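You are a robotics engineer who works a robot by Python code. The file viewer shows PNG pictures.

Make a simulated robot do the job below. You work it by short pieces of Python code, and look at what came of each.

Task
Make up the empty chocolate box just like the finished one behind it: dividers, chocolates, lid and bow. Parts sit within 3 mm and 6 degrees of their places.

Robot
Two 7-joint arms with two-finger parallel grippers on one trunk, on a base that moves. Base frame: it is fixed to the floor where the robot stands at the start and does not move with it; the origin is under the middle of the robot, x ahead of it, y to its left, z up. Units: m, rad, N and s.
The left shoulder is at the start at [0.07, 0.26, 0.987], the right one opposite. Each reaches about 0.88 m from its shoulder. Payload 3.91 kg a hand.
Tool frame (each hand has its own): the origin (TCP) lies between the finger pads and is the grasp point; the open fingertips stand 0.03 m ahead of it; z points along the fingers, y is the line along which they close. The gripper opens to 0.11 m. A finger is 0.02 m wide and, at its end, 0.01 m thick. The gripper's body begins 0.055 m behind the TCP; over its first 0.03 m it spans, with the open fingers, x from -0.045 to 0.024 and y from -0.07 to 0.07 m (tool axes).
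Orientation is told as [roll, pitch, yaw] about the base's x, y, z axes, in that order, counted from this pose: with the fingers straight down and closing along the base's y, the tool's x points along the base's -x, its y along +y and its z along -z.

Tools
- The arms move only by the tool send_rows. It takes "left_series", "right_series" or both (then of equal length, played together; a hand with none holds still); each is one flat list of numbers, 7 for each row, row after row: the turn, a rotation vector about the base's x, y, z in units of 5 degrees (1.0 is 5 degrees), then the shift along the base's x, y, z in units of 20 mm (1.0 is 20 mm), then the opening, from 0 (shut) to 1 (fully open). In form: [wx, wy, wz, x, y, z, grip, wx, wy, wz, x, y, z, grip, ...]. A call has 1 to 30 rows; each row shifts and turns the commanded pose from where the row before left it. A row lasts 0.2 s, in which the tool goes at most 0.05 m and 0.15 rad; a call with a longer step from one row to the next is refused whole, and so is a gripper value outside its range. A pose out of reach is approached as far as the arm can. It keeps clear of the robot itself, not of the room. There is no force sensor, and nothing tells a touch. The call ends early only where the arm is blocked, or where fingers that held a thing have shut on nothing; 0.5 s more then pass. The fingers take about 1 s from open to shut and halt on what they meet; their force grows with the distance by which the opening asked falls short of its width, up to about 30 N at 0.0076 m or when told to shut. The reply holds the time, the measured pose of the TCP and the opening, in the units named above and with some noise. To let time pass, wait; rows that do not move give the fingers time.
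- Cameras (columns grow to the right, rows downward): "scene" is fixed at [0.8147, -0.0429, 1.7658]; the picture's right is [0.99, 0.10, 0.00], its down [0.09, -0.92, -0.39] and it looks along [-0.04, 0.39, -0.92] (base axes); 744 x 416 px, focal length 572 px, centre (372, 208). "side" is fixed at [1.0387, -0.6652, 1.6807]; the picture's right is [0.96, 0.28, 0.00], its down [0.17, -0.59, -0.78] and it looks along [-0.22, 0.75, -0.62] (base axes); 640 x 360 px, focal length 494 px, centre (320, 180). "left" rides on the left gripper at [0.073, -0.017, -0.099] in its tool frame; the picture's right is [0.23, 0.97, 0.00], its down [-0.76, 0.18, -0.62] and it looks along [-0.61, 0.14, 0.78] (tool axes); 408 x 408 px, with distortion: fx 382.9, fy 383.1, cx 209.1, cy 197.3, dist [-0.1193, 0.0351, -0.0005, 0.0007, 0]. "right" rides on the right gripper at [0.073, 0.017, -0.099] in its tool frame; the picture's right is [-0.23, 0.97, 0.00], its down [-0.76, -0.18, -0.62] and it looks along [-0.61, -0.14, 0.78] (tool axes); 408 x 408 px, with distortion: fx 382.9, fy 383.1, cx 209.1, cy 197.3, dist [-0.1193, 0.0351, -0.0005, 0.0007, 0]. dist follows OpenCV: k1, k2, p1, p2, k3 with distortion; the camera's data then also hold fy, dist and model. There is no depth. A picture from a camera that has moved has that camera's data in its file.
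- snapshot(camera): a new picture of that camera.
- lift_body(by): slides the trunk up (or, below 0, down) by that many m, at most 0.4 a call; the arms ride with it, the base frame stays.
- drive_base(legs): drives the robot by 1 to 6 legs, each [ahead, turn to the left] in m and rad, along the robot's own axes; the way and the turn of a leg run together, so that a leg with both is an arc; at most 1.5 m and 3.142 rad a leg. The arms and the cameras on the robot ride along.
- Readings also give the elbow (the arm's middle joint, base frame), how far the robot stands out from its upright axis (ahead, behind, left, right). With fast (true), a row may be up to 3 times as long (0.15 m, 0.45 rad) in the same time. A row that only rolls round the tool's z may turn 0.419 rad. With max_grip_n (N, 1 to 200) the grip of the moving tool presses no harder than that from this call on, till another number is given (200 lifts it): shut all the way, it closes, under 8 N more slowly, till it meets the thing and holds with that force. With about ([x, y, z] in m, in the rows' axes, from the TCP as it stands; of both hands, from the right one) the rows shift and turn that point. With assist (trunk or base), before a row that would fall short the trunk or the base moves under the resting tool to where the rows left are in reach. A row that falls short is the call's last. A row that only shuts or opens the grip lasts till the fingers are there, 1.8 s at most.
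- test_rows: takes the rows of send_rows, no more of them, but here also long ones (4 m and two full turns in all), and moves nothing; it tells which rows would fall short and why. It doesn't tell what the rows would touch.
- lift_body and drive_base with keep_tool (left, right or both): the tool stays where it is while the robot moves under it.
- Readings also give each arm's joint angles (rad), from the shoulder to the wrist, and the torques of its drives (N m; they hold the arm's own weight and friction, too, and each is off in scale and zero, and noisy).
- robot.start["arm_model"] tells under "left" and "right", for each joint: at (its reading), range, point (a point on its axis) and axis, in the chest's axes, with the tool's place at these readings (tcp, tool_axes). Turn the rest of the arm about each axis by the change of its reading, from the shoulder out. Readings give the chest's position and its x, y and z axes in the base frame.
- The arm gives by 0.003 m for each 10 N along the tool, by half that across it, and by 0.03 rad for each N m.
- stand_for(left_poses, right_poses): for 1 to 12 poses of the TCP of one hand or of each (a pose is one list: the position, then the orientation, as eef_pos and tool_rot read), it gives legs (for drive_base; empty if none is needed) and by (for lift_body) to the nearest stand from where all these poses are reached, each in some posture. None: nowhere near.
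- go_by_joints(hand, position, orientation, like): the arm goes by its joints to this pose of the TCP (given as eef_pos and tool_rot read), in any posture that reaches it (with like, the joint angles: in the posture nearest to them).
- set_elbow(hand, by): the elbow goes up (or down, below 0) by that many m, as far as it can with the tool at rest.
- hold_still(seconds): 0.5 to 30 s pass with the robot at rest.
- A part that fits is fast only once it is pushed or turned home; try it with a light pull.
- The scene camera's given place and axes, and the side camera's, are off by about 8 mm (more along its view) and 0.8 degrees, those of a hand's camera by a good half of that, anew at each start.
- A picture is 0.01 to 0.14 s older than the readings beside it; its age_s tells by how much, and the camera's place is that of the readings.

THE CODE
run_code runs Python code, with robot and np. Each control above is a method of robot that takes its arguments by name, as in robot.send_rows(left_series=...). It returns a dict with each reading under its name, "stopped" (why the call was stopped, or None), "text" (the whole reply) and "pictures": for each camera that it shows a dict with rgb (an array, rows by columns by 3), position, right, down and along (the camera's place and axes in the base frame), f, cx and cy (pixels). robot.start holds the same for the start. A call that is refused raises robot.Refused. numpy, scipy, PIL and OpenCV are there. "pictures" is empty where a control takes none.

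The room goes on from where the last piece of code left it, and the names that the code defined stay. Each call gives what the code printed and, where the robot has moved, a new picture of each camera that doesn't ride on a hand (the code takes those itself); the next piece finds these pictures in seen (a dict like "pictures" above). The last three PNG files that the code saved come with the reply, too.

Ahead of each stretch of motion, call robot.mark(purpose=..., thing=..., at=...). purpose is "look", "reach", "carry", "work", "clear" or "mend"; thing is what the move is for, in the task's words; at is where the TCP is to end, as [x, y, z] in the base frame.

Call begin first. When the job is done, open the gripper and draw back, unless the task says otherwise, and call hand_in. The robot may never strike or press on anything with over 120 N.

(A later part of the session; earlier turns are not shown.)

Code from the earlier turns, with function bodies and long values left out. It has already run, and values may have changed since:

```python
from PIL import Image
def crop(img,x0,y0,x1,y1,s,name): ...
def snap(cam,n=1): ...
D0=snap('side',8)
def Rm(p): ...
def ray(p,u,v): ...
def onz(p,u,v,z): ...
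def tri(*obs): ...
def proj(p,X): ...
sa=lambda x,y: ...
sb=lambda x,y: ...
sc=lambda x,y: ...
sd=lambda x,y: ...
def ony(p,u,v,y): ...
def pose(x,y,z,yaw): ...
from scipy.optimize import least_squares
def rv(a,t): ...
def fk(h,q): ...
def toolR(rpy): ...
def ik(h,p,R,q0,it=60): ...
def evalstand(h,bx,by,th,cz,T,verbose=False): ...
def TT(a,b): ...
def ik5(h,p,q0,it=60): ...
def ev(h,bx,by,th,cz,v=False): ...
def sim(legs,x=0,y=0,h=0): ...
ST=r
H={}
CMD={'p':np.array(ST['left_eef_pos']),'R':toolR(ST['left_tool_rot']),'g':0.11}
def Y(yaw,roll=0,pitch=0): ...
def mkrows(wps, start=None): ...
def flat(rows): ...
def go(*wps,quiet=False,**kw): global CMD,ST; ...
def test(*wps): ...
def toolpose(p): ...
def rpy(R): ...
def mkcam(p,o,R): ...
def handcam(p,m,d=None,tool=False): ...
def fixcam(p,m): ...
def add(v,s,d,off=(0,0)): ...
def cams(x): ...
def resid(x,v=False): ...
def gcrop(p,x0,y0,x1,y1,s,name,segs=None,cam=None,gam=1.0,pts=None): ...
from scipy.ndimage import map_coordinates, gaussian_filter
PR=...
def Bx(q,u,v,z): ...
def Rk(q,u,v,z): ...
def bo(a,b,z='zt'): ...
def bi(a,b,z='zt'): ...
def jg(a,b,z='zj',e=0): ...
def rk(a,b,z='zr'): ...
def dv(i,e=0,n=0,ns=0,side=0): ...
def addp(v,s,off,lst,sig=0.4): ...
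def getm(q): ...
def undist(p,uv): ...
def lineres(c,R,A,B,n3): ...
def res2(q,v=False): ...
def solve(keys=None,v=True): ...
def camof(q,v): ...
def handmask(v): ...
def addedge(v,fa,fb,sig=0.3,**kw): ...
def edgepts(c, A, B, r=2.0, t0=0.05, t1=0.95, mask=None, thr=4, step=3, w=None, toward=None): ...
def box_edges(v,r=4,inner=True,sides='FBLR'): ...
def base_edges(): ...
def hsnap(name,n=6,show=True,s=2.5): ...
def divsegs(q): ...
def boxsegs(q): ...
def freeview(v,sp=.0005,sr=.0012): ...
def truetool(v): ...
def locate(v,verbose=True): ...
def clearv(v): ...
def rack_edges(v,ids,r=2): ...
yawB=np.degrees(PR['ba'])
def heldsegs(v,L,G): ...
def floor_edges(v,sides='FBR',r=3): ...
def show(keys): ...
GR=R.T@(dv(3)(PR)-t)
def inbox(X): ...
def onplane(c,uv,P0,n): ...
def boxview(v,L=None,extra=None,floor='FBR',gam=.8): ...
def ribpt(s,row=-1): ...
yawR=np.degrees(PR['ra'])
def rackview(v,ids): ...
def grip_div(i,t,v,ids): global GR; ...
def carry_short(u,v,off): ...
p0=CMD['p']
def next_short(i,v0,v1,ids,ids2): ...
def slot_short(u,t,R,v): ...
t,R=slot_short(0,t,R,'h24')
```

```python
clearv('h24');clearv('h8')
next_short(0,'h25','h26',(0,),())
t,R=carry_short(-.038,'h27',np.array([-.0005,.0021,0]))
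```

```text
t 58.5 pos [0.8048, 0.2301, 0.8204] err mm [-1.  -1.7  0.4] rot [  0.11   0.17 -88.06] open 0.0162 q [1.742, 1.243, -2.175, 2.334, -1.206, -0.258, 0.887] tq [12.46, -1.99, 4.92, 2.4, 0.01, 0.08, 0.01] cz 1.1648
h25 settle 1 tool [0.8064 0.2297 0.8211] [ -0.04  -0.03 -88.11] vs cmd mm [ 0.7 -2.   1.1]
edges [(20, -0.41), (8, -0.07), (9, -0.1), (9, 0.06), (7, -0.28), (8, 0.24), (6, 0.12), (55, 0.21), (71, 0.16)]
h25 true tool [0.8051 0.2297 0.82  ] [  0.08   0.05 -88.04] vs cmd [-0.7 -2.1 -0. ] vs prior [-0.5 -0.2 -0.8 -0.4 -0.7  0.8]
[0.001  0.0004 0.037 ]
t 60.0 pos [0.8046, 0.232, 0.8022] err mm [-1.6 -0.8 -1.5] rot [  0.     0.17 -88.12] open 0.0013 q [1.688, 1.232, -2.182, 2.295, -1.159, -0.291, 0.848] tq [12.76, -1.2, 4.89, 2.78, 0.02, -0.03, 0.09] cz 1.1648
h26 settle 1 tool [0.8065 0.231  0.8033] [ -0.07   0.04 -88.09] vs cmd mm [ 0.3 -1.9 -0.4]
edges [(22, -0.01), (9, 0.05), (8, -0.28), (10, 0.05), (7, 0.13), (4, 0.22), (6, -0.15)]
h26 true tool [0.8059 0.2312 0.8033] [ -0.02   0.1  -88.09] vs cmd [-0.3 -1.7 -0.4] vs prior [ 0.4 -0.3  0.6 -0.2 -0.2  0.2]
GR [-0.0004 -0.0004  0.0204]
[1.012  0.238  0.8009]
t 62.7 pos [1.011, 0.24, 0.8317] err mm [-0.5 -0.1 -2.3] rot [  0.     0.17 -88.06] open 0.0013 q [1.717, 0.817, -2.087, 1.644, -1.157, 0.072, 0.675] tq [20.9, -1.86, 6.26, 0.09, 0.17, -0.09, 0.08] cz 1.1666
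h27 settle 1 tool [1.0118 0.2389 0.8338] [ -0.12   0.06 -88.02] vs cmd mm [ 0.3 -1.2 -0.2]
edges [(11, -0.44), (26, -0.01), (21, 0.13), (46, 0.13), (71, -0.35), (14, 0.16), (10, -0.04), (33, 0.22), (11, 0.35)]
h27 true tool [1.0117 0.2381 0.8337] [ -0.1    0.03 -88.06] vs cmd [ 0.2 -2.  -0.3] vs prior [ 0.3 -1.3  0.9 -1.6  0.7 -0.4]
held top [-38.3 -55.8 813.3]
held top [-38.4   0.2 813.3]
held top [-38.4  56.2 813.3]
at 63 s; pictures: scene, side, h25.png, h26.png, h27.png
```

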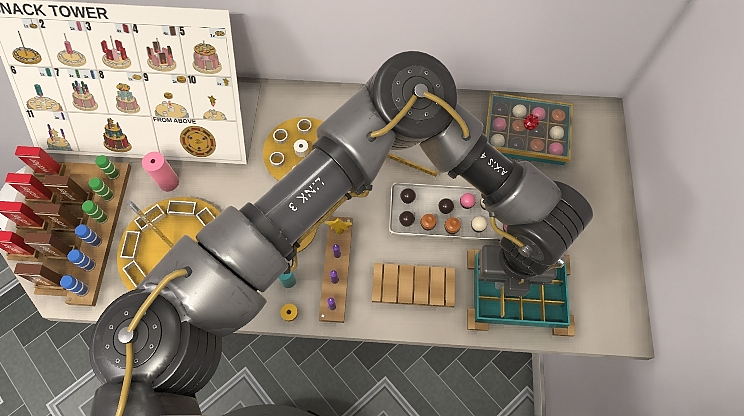

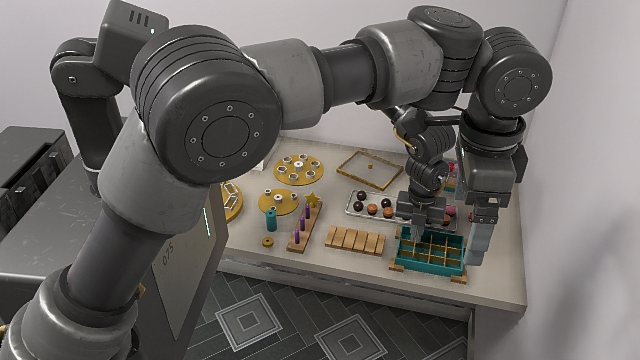

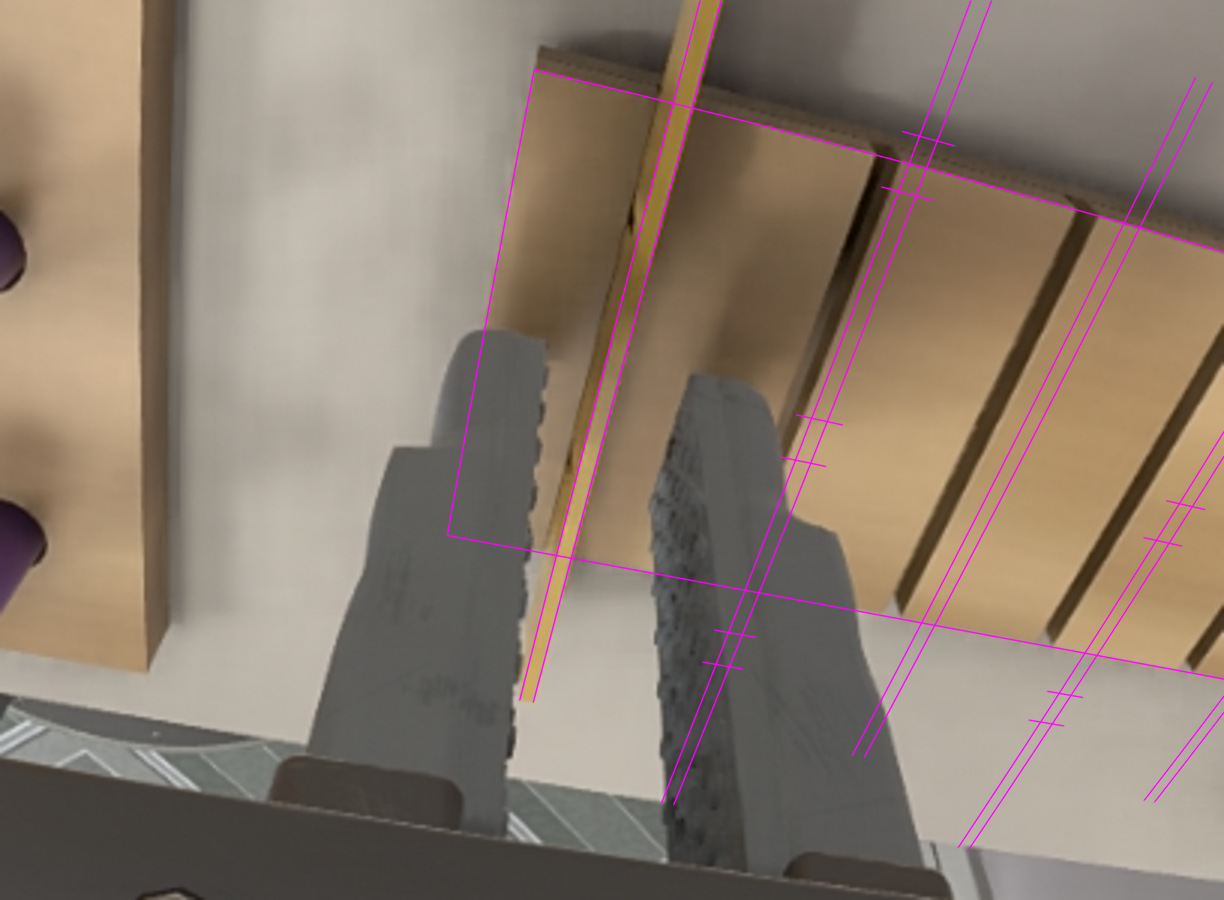

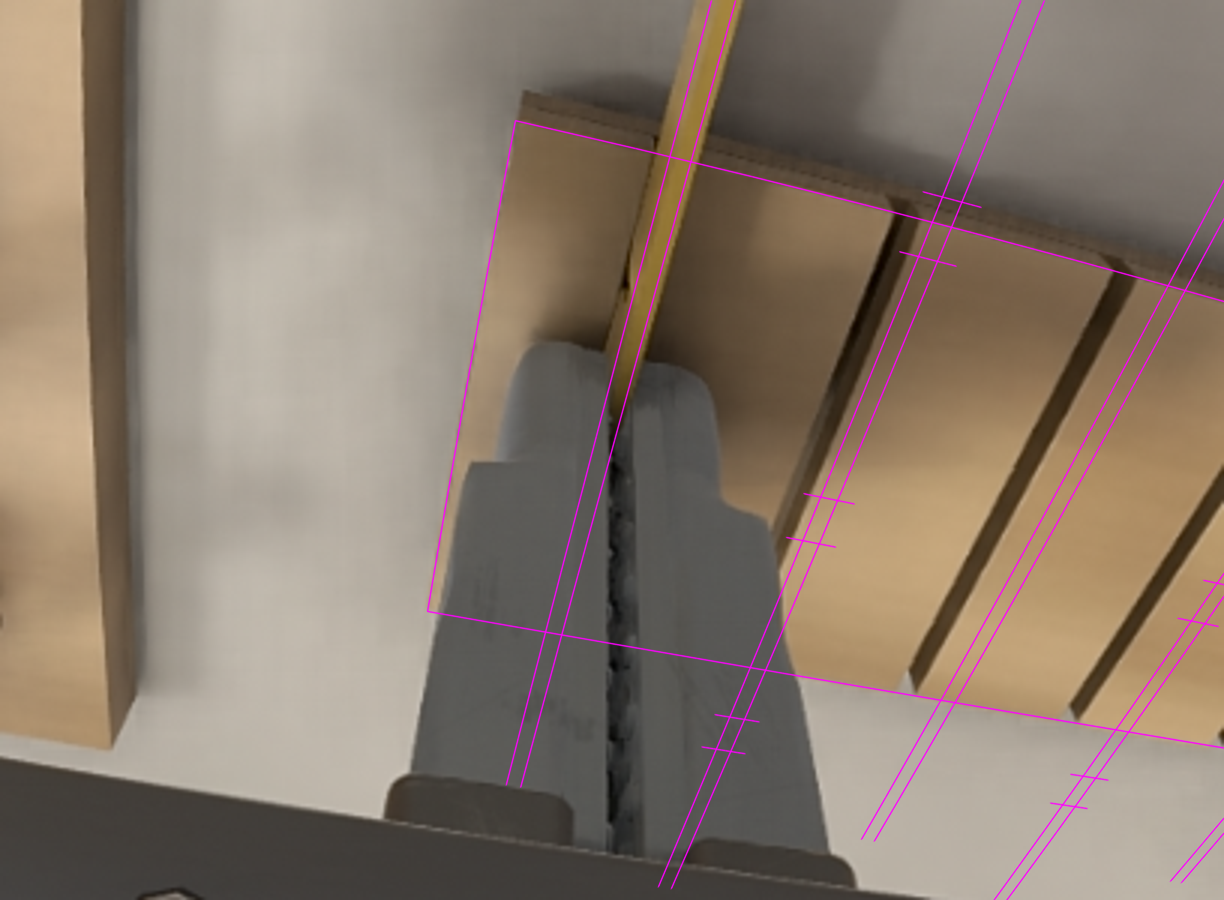

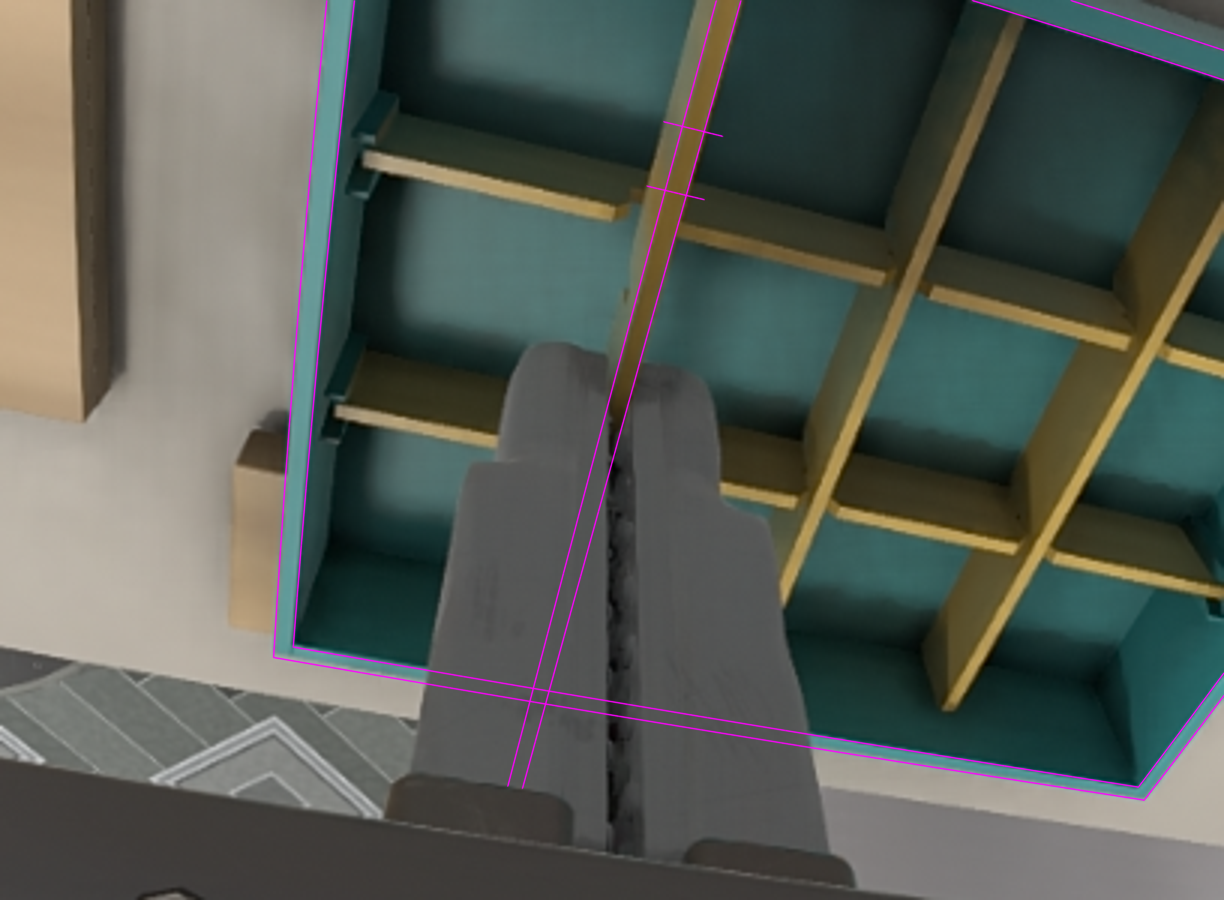

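```python
t,R=slot_short(-.038,t,R,'h28')
ims=[gcrop(H['h10'],290,90,408,310,5,None,gam=.7),gcrop(H['h7'],290,90,408,310,5,None,gam=.7),gcrop(H['h1'],290,0,408,220,5,None,gam=.7)]
Image.fromarray(np.hstack(ims)).save('a.png')
gcrop(D0,340,180,490,240,10,'b.png',gam=.8);
```

```text
[ 0.0004 -0.     -0.0328]
t 64.5 pos [1.0099, 0.2394, 0.7985] err mm [-2.  -0.7 -1.1] rot [  0.     0.17 -88.12] open 0.0013 q [1.641, 0.801, -2.091, 1.6, -1.101, 0.035, 0.654] tq [20.58, -1.18, 6.03, 0.16, 0.19, -0.04, 0.03] cz 1.1666
h28 settle 1 tool [1.0111 0.2382 0.7997] [ -0.02   0.11 -87.92] vs cmd mm [-0.8 -1.8  0.1]
edges [(54, 0.29), (80, -0.33), (7, 0.18), (51, 0.39), (12, -0.2)]
h28 true tool [1.0115 0.2405 0.7995] [ -0.02   0.13 -88.06] vs cmd [-0.3  0.4 -0.1] vs prior [ 1.   1.7  0.5 -0.1  0.1 -0.8]
held top [-38.4 -53.4 779.1]
held top [-38.4   2.6 779.2]
held top [-38.4  58.6 779.3]
at 65 s; pictures: scene, side, h28.png, a.png, b.png
```

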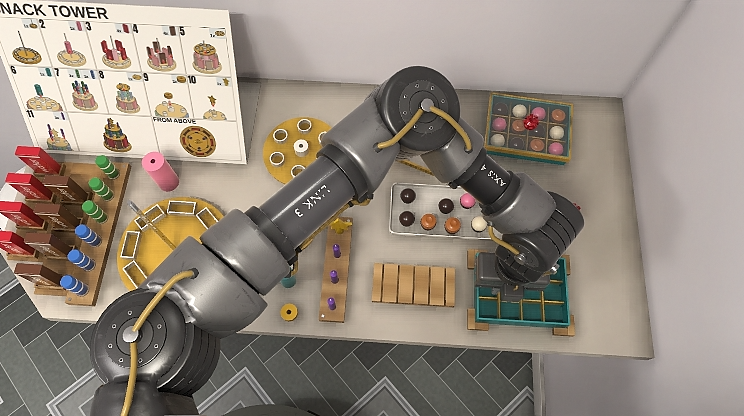

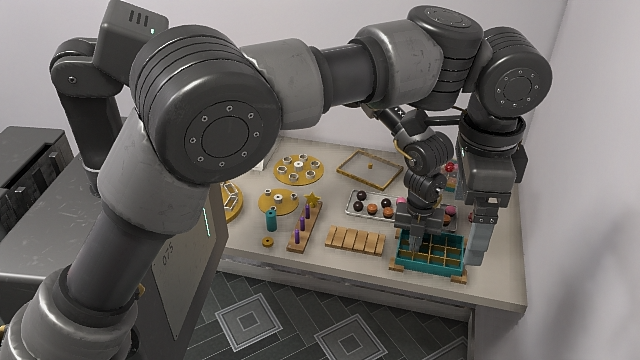

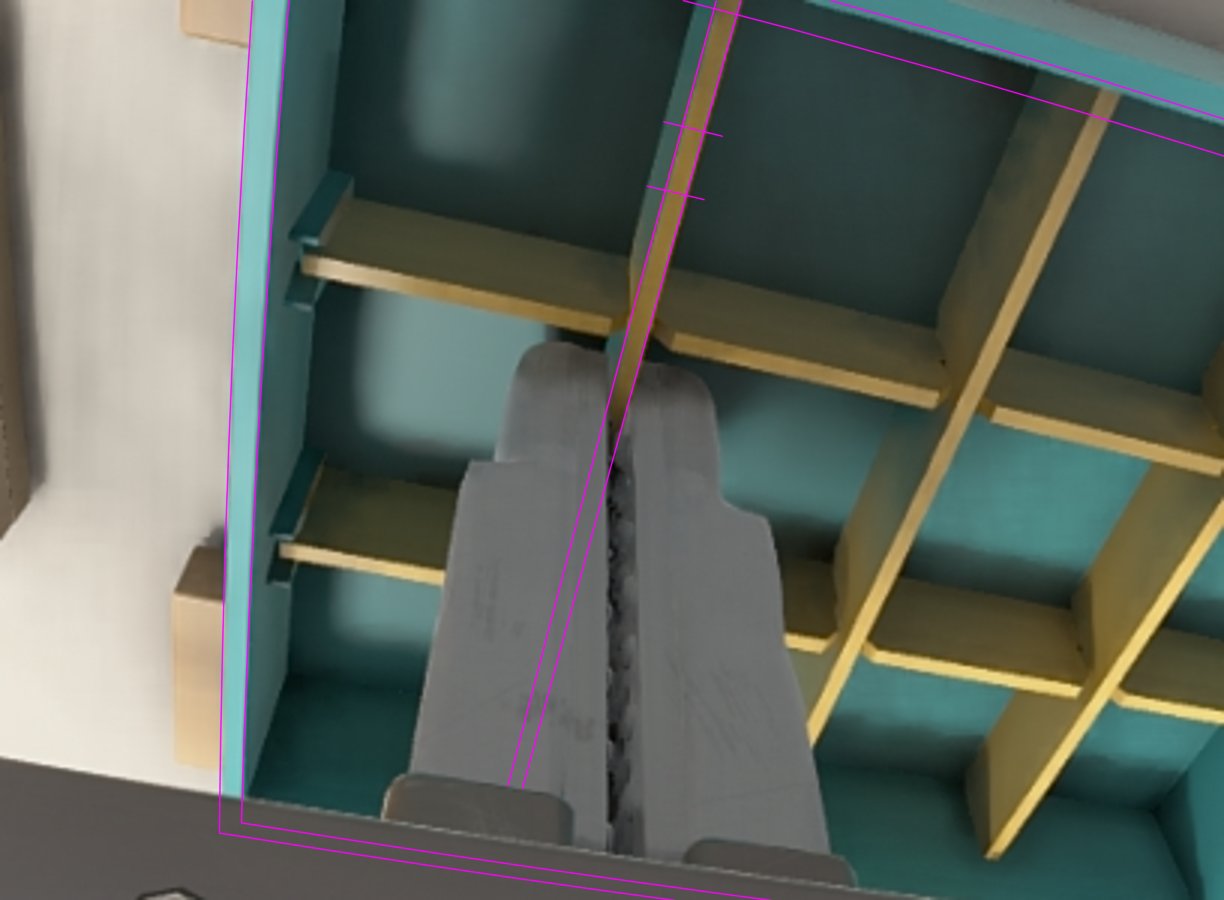

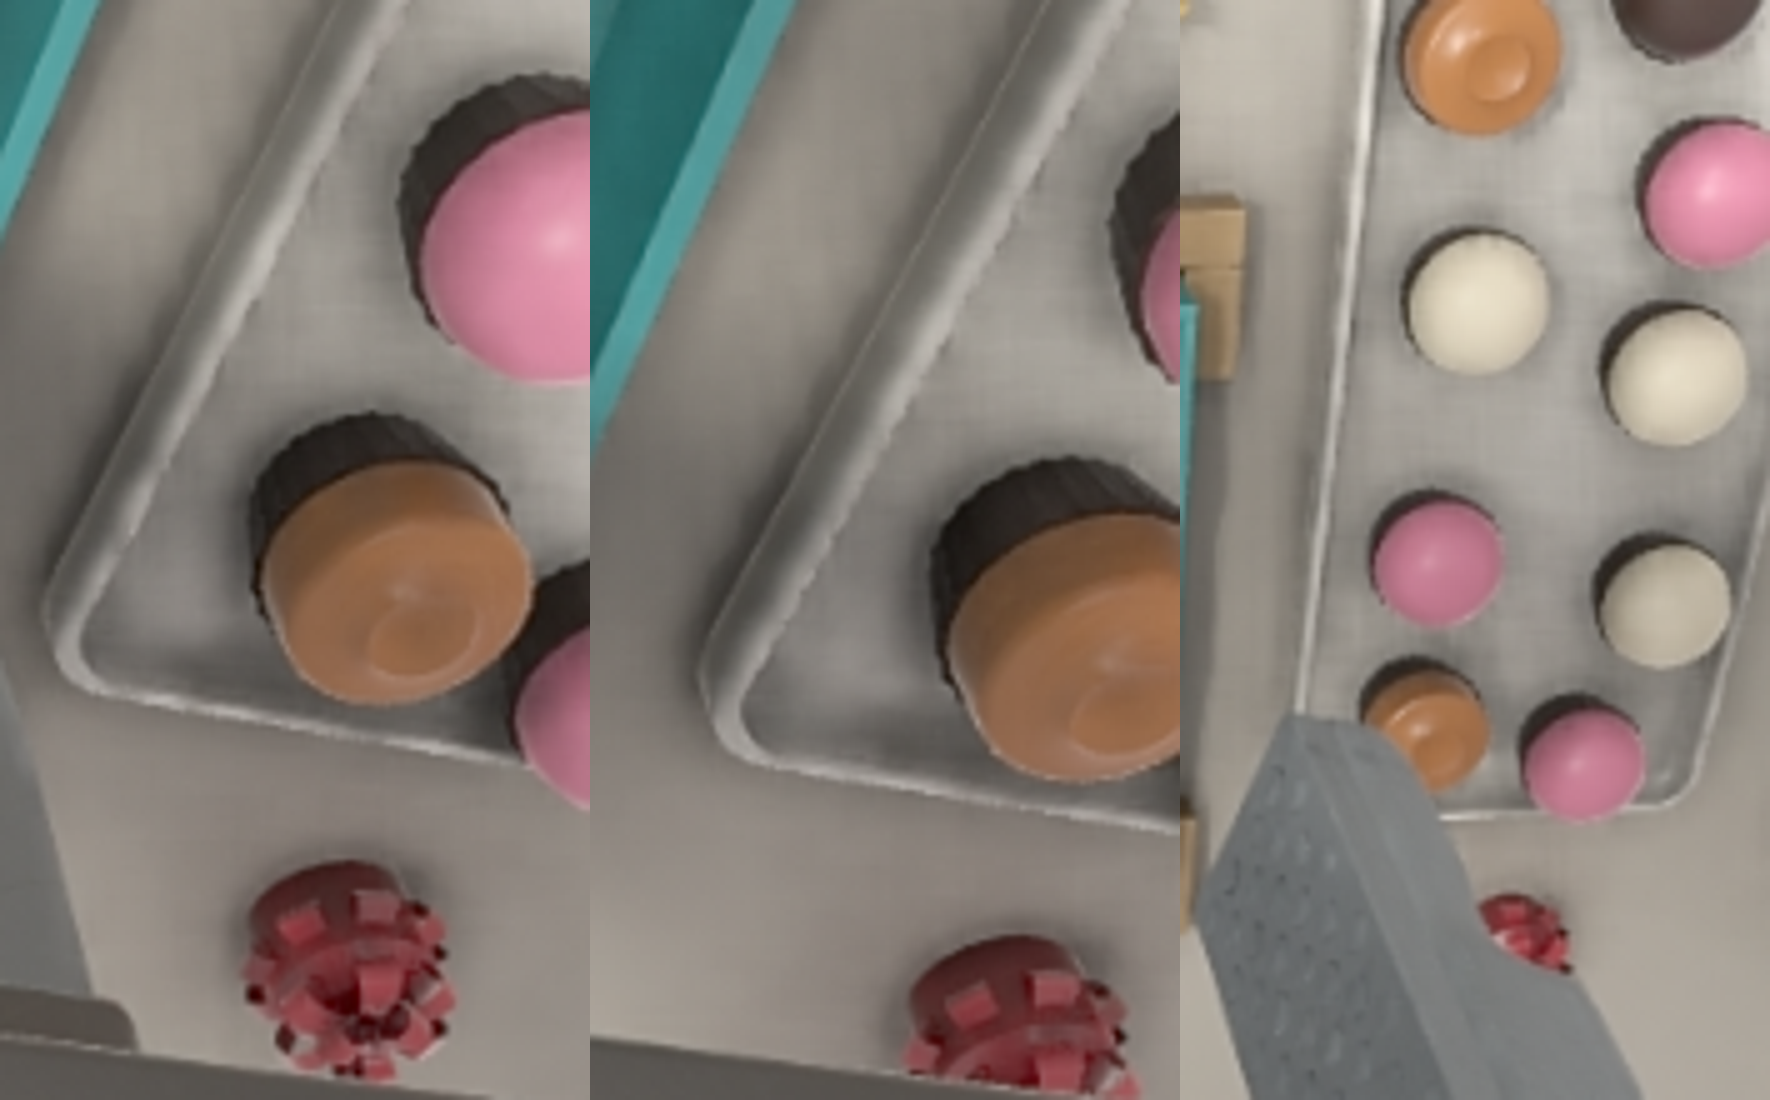

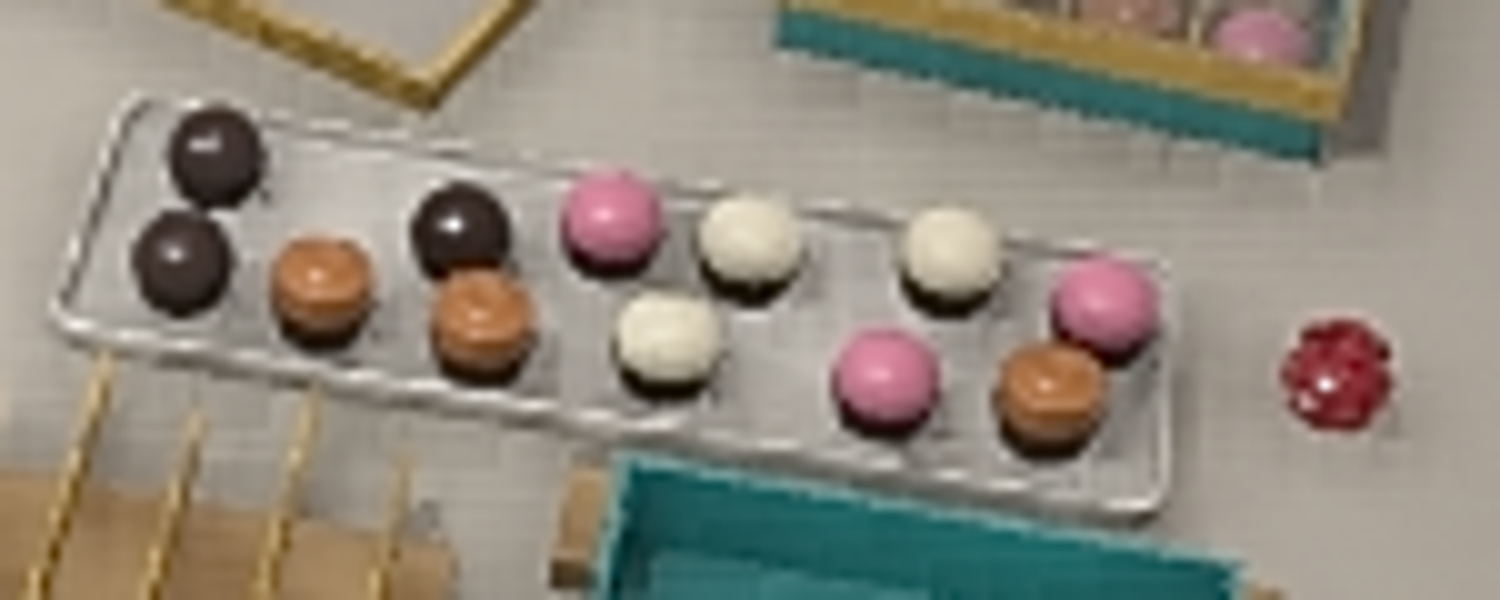

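```python
clearv('h28')
def circres(c,uvs,ctr,r,z): return np.array([np.linalg.norm(onz(c,u,v,z)[:2]-ctr)-r for u,v in uvs])*1000
f10=lambda L:[(290+x/5,90+y/5) for x,y in L];f7=lambda L:[(290+(x-590)/5,90+y/5) for x,y in L];f1=lambda L:[(290+(x-1180)/5,y/5) for x,y in L]
c10,c7,c1=camof(PR,'h10'),camof(PR,'h7'),camof(PR,'h1')
D=[(c10,f10([(252,510),(275,455),(320,424),(370,412),(420,420)]),0),(c10,f10([(265,560),(290,510),(340,475),(400,461),(450,466),(490,495)]),1),
(c10,f10([(293,625),(320,575),(370,540),(430,523),(490,535),(528,575),(525,620),(490,660),(440,693),(385,704),(330,693),(298,665)]),2),
(c7,f7([(932,570),(965,505),(1020,468),(1070,458),(1120,465)]),0),(c7,f7([(948,635),(975,575),(1030,535),(1100,515),(1170,518)]),1),(c7,f7([(985,715),(1010,650),(1070,600),(1150,580),(1000,750),(1040,773),(1090,779),(1150,765)]),2),
(c1,f1([(1385,668),(1420,657),(1450,662)]),0),(c1,f1([(1375,700),(1425,671),(1465,686)]),1),(c1,f1([(1488,735),(1470,775),(1435,791)]),2)]
s=least_squares(lambda x:np.r_[np.concatenate([circres(c,u,x[:2],x[2+2*k],x[3+2*k]) for c,u,k in D])],[1.075,.357,.012,.761,.014,.772,.0135,.782],x_scale=1e-3)
print(s.x,np.abs(s.fun).max(),s.fun.std())
CARX=s.x
# colour silhouettes of the domes
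def blob(c,uv,rad,n=36,w=None):
    im=c['frgb'];out=[]
    for a in np.linspace(0,2*np.pi,n,endpoint=False):
        s=np.arange(rad*.6,rad*1.4,.1);d=np.array([np.cos(a),np.sin(a)]);pp=np.array(uv)+s[:,None]*d-.5
        if pp.min()<0 or pp[:,0].max()>im.shape[1]-1: continue
        pr=np.stack([map_coordinates(im[...,k],[pp[:,1],pp[:,0]],order=1) for k in range(3)],1)@np.array(w,float)
        g=pr[:-14]-pr[14:];out.append(np.array(uv)+s[g.argmax()+7]*d)
    return np.array(out)
pk10=f10([(422,260),(435,205),(470,155),(520,122),(580,110)]);pk10b=f10([(400,200),(425,135),(470,95),(530,74),(575,78)]);pk10s=f10([(445,335),(480,365),(520,379),(570,382)])
pk1=f1([(1378,545),(1405,510),(1445,500),(1485,517)]);pk1b=f1([(1385,515),(1430,490),(1465,494)]);pk1s=f1([(1502,570),(1480,610),(1440,627),(1400,615)])
s=least_squares(lambda x:np.r_[circres(c10,pk10,x[:2],CARX[4],CARX[5]),circres(c10,pk10b,x[:2],CARX[2],CARX[3]),circres(c1,pk1,x[:2],CARX[4],CARX[5]),circres(c1,pk1b,x[:2],CARX[2],CARX[3])],[1.035,.355],x_scale=1e-3);print(s.x,s.fun.round(1))
for c,L in((c10,pk10s),(c1,pk1s)):
    for uv in L: print([round(np.linalg.norm(onz(c,*uv,z)[:2]-s.x)*1000,1) for z in(.772,.775,.778,.781,.784,.787)])
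# finger outline in the tool frame (near face x=0.0105), from the 3.5x picture h6
ct=handcam(H['h6'],getm(PR)[:6],tool=True)
for uv in[(708,412),(672,404),(640,400),(615,408),(600,435),(578,535),(547,540),(525,640),(505,740),(750,420),(790,428),(818,440),(833,470),(845,582),(895,603),(915,710)]: print(uv,(onplane(ct,np.array(uv)/3.5,np.array([.0100,0,0]),np.array([1,0,0]))*1000).round(1))
```

```text
[1.0748 0.3623 0.0126 0.7664 0.0136 0.7763 0.0131 0.7867] 1.013205235713164 0.3319983395628931
[1.0321 0.3583] [ 0.2  0.2  0.4  0.2 -0.4 -0.   0.1 -0.1 -0.3 -0.6  0.4  1.2  0.5  0.2 -1.2 -0.6  0.9]
[np.float64(16.7), np.float64(15.6), np.float64(14.9), np.float64(14.7), np.float64(14.8), np.float64(15.4)]
[np.float64(19.4), np.float64(17.6), np.float64(16.0), np.float64(14.7), np.float64(13.9), np.float64(13.5)]
[np.float64(21.6), np.float64(19.3), np.float64(17.1), np.float64(15.2), np.float64(13.4), np.float64(12.1)]
[np.float64(23.8), np.float64(21.2), np.float64(18.6), np.float64(16.0), np.float64(13.6), np.float64(11.4)]
[np.float64(18.5), np.float64(16.9), np.float64(15.4), np.float64(14.0), np.float64(12.8), np.float64(11.7)]
[np.float64(21.0), np.float64(19.1), np.float64(17.1), np.float64(15.1), np.float64(13.1), np.float64(11.1)]
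[np.float64(20.3), np.float64(18.5), np.float64(16.6), np.float64(14.8), np.float64(13.1), np.float64(11.4)]
[np.float64(16.7), np.float64(15.5), np.float64(14.5), np.float64(13.6), np.float64(13.0), np.float64(12.6)]
(708, 412) [10.  -1.5 30.9]
(672, 404) [10.  -5.3 31. ]
(640, 400) [10.  -8.6 30.4]
(615, 408) [ 10.  -11.   27.5]
(600, 435) [ 10.  -12.1  21.3]
(578, 535) [ 10.  -12.8   3.1]
(547, 540) [ 10.  -15.3   1.4]
(525, 640) [ 10.  -15.5 -12.7]
(505, 740) [ 10.  -15.7 -24.3]
(750, 420) [10.   3.  31.1]
(790, 428) [10.   7.2 31.3]
(818, 440) [10.  10.2 29.9]
(833, 470) [10.  11.3 24.1]
(845, 582) [10.  10.9  4. ]
(895, 603) [10.  15.3  2.2]
(915, 710) [ 10.   15.3 -12.5]
at 65 s; pictures: none, as the robot has not moved
```

```python
cS=camof(PR,'S');cD=camof(PR,'D');c0=camof(PR,'h0')
CH0=dict(dA=(272,503),dB=(268,594),dC=(424,543),cA=(354,607),cB=(450,621),cC=(778,622),pA=(511,521),pB=(684,622),pC=(798,543),wA=(592,526),wB=(556,614),wC=(708,517))
CW={'d':(-1,-1,-1),'c':(1,0,-1),'p':(1,-1,0),'w':(1,1,-1.5)}
def cfit(P):
    for it in range(3):
        A=np.c_[2*P,np.ones(len(P))];s=np.linalg.lstsq(A,(P**2).sum(1),rcond=None)[0];r=np.sqrt(s[2]+s[0]**2+s[1]**2);e=np.abs(np.linalg.norm(P-s[:2],axis=1)-r);P=P[e<=max(np.percentile(e,85),0)]
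    return s[:2],r
CH={}
DD=dict(dA=(216,152),dB=(183,257),dC=(461,228),cA=(322,284),cB=(484,318),cC=(1053,387),pA=(612,216),pB=(886,373),pC=(1105,301),wA=(750,238),wB=(670,335),wC=(952,249))
for k,(x,y) in CH0.items():
    uv,r=cfit(blob(cS,(340+x/4,70+y/4),7.6,w=CW[k[0]]));CH[k]=onz(cS,*uv,.778)[:2]
    print(k,CH[k],round(r,2),'side',onz(cD,340+DD[k][0]/10,180+DD[k][1]/10,.778)[:2],end=' ')
    for v,rad in(('h0',10),('h1',13.5)):
        c=camof(PR,v);u=proj(c,np.r_[CH[k],.778])[0]
        if 12<u[0]<396 and 12<u[1]<200: uv,r=cfit(blob(c,u,rad,w=CW[k[0]]));print(v,onz(c,*uv,.778)[:2],end=' ')
    print()
def clear(k,yaw,left,op=.037):
    Rl=rv([0,0,1],np.radians(yaw))[:2,:2];m=1
    for j in left:
        if j==k: continue
        d=np.abs(Rl.T@(CH[j]-CH[k]));dx=max(0,d[0]-.0105);dy=max(0,d[1]-op/2-.011,op/2-d[1]);m=min(m,np.hypot(dx,dy)-.014)
    return m
for k in CH: print(k,[(y,int(clear(k,y,CH)*1000)) for y in range(20,-140,-18)])
```

```text
dA [0.8377 0.401 ] 7.6 side [0.8379 0.4022] 
dB [0.8393 0.3541] 7.67 side [0.8393 0.3552] 
dC [0.9103 0.3875] 7.75 side [0.9108 0.3895] h0 [0.9102 0.3895] 
cA [0.8796 0.3534] 7.43 side [0.8786 0.3551] 
cB [0.9247 0.3509] 7.37 side [0.9238 0.3541] h0 [0.9243 0.3523] 
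cC [1.0754 0.3665] 7.55 side [1.0753 0.3706] h0 [1.0755 0.3668] h1 [1.0761 0.3647] 
pA [0.9504 0.4038] 7.15 side [0.9503 0.4068] h0 [0.9505 0.4054] 
pB [1.0318 0.3609] 7.34 side [1.0316 0.3633] h0 [1.0318 0.3616] h1 [1.0322 0.359 ] 
pC [1.0851 0.407 ] 7.28 side [1.0856 0.4101] h0 [1.0853 0.4075] h1 [1.0864 0.4052] 
wA [0.9883 0.4046] 7.09 side [0.9886 0.4085] h0 [0.9885 0.4061] h1 [0.9896 0.4033] 
wB [0.9735 0.3586] 7.36 side [0.9735 0.3618] h0 [0.9729 0.36  ] h1 [0.9738 0.3571] 
wC [1.0424 0.4159] 7.17 side [1.043 0.42 ] h0 [1.0427 0.4171] h1 [1.0437 0.4141] 
dA [(20, 1), (2, 3), (-16, 1), (-34, 5), (-52, 13), (-70, 20), (-88, 25), (-106, 19), (-124, 13)]
dB [(20, 1), (2, 3), (-16, 1), (-34, 5), (-52, 0), (-70, -5), (-88, -3), (-106, -4), (-124, -1)]
dC [(20, -4), (2, -5), (-16, 0), (-34, 1), (-52, -1), (-70, 0), (-88, -2), (-106, 2), (-124, -1)]
cA [(20, 13), (2, 7), (-16, 1), (-34, 1), (-52, 0), (-70, -5), (-88, -3), (-106, -4), (-124, -1)]
cB [(20, -4), (2, -5), (-16, 0), (-34, 7), (-52, 5), (-70, 0), (-88, 1), (-106, 0), (-124, -1)]
cC [(20, 0), (2, -3), (-16, -1), (-34, -3), (-52, 0), (-70, 0), (-88, 0), (-106, -1), (-124, 4)]
pA [(20, 6), (2, 5), (-16, 9), (-34, 1), (-52, -1), (-70, -7), (-88, -5), (-106, -7), (-124, -2)]
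pB [(20, 12), (2, 11), (-16, 12), (-34, 8), (-52, 0), (-70, 0), (-88, 0), (-106, -1), (-124, 4)]
pC [(20, 0), (2, -3), (-16, -1), (-34, -3), (-52, 1), (-70, 0), (-88, -1), (-106, 0), (-124, -1)]
wA [(20, 7), (2, 3), (-16, 4), (-34, 3), (-52, -1), (-70, -7), (-88, -5), (-106, -7), (-124, -2)]
wB [(20, 6), (2, 3), (-16, 4), (-34, 3), (-52, 5), (-70, 5), (-88, 5), (-106, 4), (-124, 6)]
wC [(20, 12), (2, 11), (-16, 12), (-34, 10), (-52, 8), (-70, 0), (-88, -1), (-106, 0), (-124, -1)]
at 65 s; pictures: none, as the robot has not moved
```

```python
p0=CMD['p']
robot.mark(purpose='clear',thing='short divider',at=list(p0+[0,0,.055]))
go((None,None,.016),(p0+[0,0,.014],None,None,.016),(p0+[0,0,.03],None,None,.03),(p0+[-.005,.01,.055],None,.024,.03))
print(ST['robot x, y, heading']);b0=np.array(ST['chest position']);
k='wC'
robot.mark(purpose='reach',thing='white chocolate',at=[*CH[k],.805])
ST=robot.drive_base(legs=[[0.09,0]]);print(ST['text'])
CMD={'p':np.array(ST['left_eef_pos']),'R':toolR(ST['left_tool_rot']),'g':CMD['g']}
t,R=boxview('h29',floor='FLR')
CMD['p']=t;CMD['R']=R
W=[([*CH[k],.845],yawB,.04),([*CH[k],.83],None,None,.015)]
test(*W)
```

```text
t 66.4 pos [1.0072, 0.2497, 0.854] err mm [ 0.3 -0.4 -0.6] rot [  0.     0.06 -88.06] open 0.0242 q [1.765, 0.845, -2.091, 1.662, -1.189, 0.096, 0.661] tq [20.44, -2.53, 6.18, 0.1, 0.01, 0.02, 0.08] cz 1.168
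[0.5632, -0.2411, 0.173]
time: 68.2
left_eef_pos: [1.0945, 0.265, 0.8545]
left_tool_rot: [0.002, 0.001, -1.538]
left_opening: 0.0242
left_joint angles: [1.765, 0.845, -2.091, 1.662, -1.189, 0.096, 0.661]
left_joint torques: [20.95, -2.35, 6.15, 0.35, 0.17, -0.14, 0.11]
left_elbow: [0.8973, 0.3509, 1.205]
right_eef_pos: [1.1704, -0.148, 1.2633]
right_tool_rot: [0.0, 0.0, 0.175]
right_opening: 0.1101
right_joint angles: [2.663, -0.216, -2.56, 1.244, -0.464, 1.363, -2.988]
right_joint torques: [17.03, 8.95, 1.58, -6.8, -0.16, -0.12, 0.03]
right_elbow: [0.9373, -0.3343, 1.4852]
trunk travel left (down, up): [-0.678, 0.262]
robot x, y, heading: [0.6525, -0.2225, 0.167]
stands out: [0.579, 0.284, 0.607, 0.328]
chest position: [0.6497, -0.2229, 1.1676]
chest axes: [[0.9849, 0.1732, 0.002], [-0.1732, 0.9849, -0.0001], [-0.002, -0.0002, 1.0]]
h29 settle 1 tool [1.0943 0.2642 0.8547] [  0.1    0.12 -88.02] vs cmd mm [-0.2 -0.8  0.2]
edges [(22, -0.14), (34, 0.21), (39, 0.39), (56, -0.4), (8, 0.1), (13, -0.1), (19, -0.35), (17, 0.11)]
h29 true tool [1.0954 0.2638 0.8556] [  0.07   0.07 -88.05] vs cmd [ 0.9 -1.2  1.1] vs prior [ 1.  -0.8  1.  -0.3  0.6  0.4]
every row is in reach
at 68 s; pictures: scene, side, h29.png
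```

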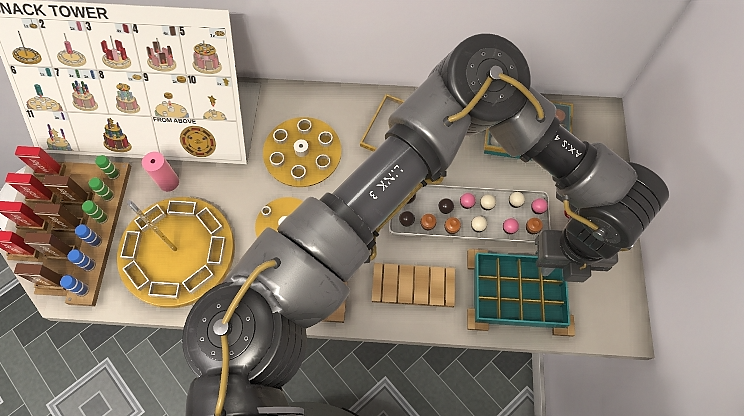

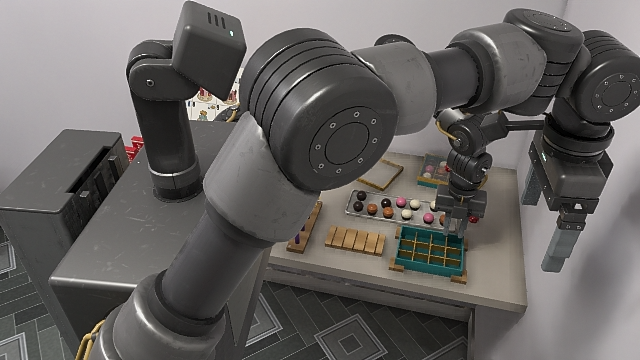

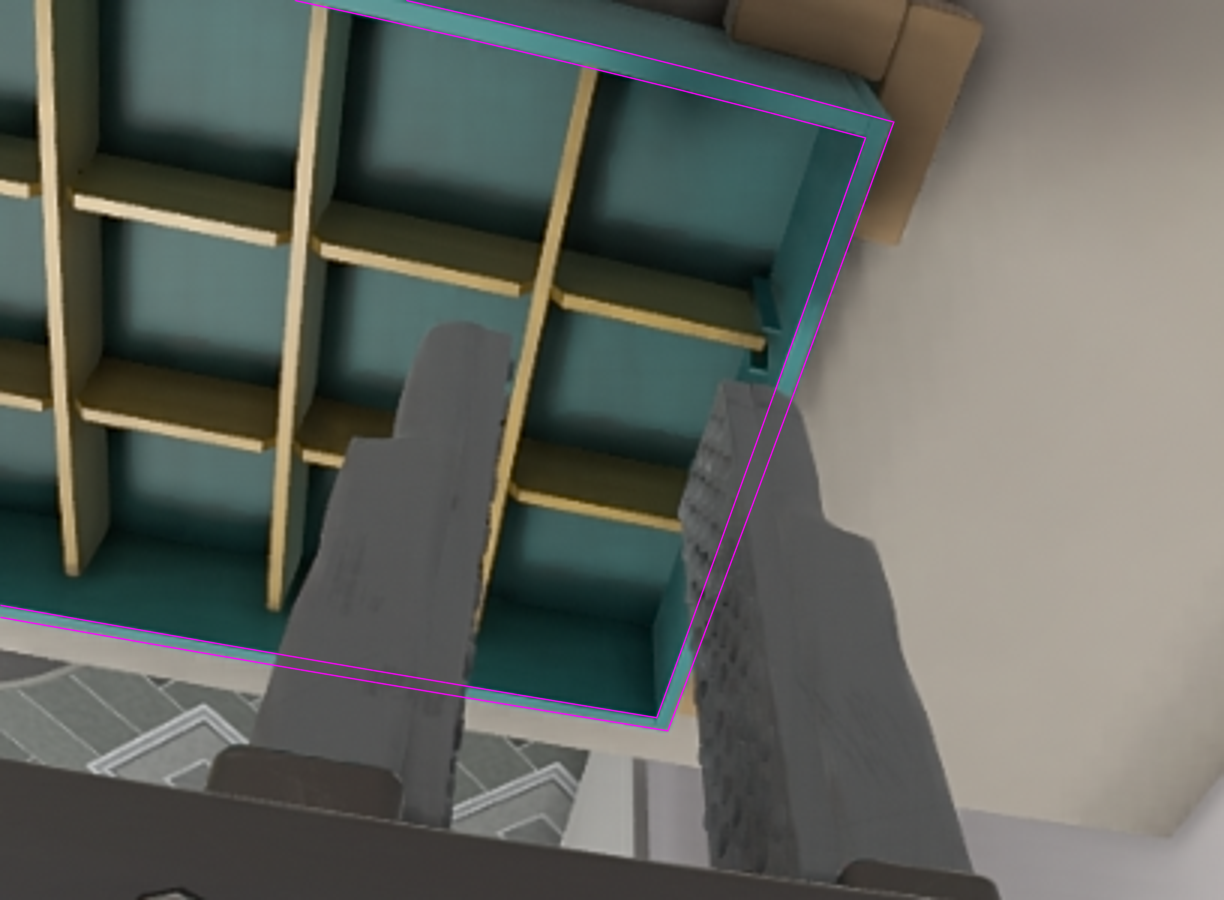

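```python
a=CMD['p']+(np.r_[CH[k],.845]-CMD['p'])*.7
go((a,-40,.034));hsnap('h30',s=3);freeview('h30')
go(([*CH[k],.84],yawB,.038),([*CH[k],.83],None,None,.015));hsnap('h31',s=3);freeview('h31')
```

```text
t 70.0 pos [1.0588, 0.3705, 0.8469] err mm [ 0.5  0.2 -1.3] rot [ -0.29  -0.29 -40.16] open 0.0354 q [1.74, 1.031, -2.07, 1.499, -1.222, 0.119, 1.164] tq [18.7, -2.94, 6.44, 0.34, 0.06, -0.06, 0.01] cz 1.1665
h30 settle 1 tool [1.0597 0.3707 0.8458] [ -0.37  -0.27 -40.07] vs cmd mm [ 1.4  0.4 -2.4]
t 72.0 pos [1.0447, 0.417, 0.828] err mm [ 2.3  1.1 -2. ] rot [-0.29 -0.06  1.83] open 0.0384 q [1.635, 1.082, -1.97, 1.36, -1.239, 0.106, 1.716] tq [18.75, -0.68, 6.12, 0.38, -0.02, -0.07, 0.05] cz 1.1665
h31 settle 1 tool [1.0433 0.4162 0.8302] [-0.35  0.02  1.94] vs cmd mm [0.8 0.2 0.2]
at 72 s; pictures: scene, side, h30.png, h31.png
```

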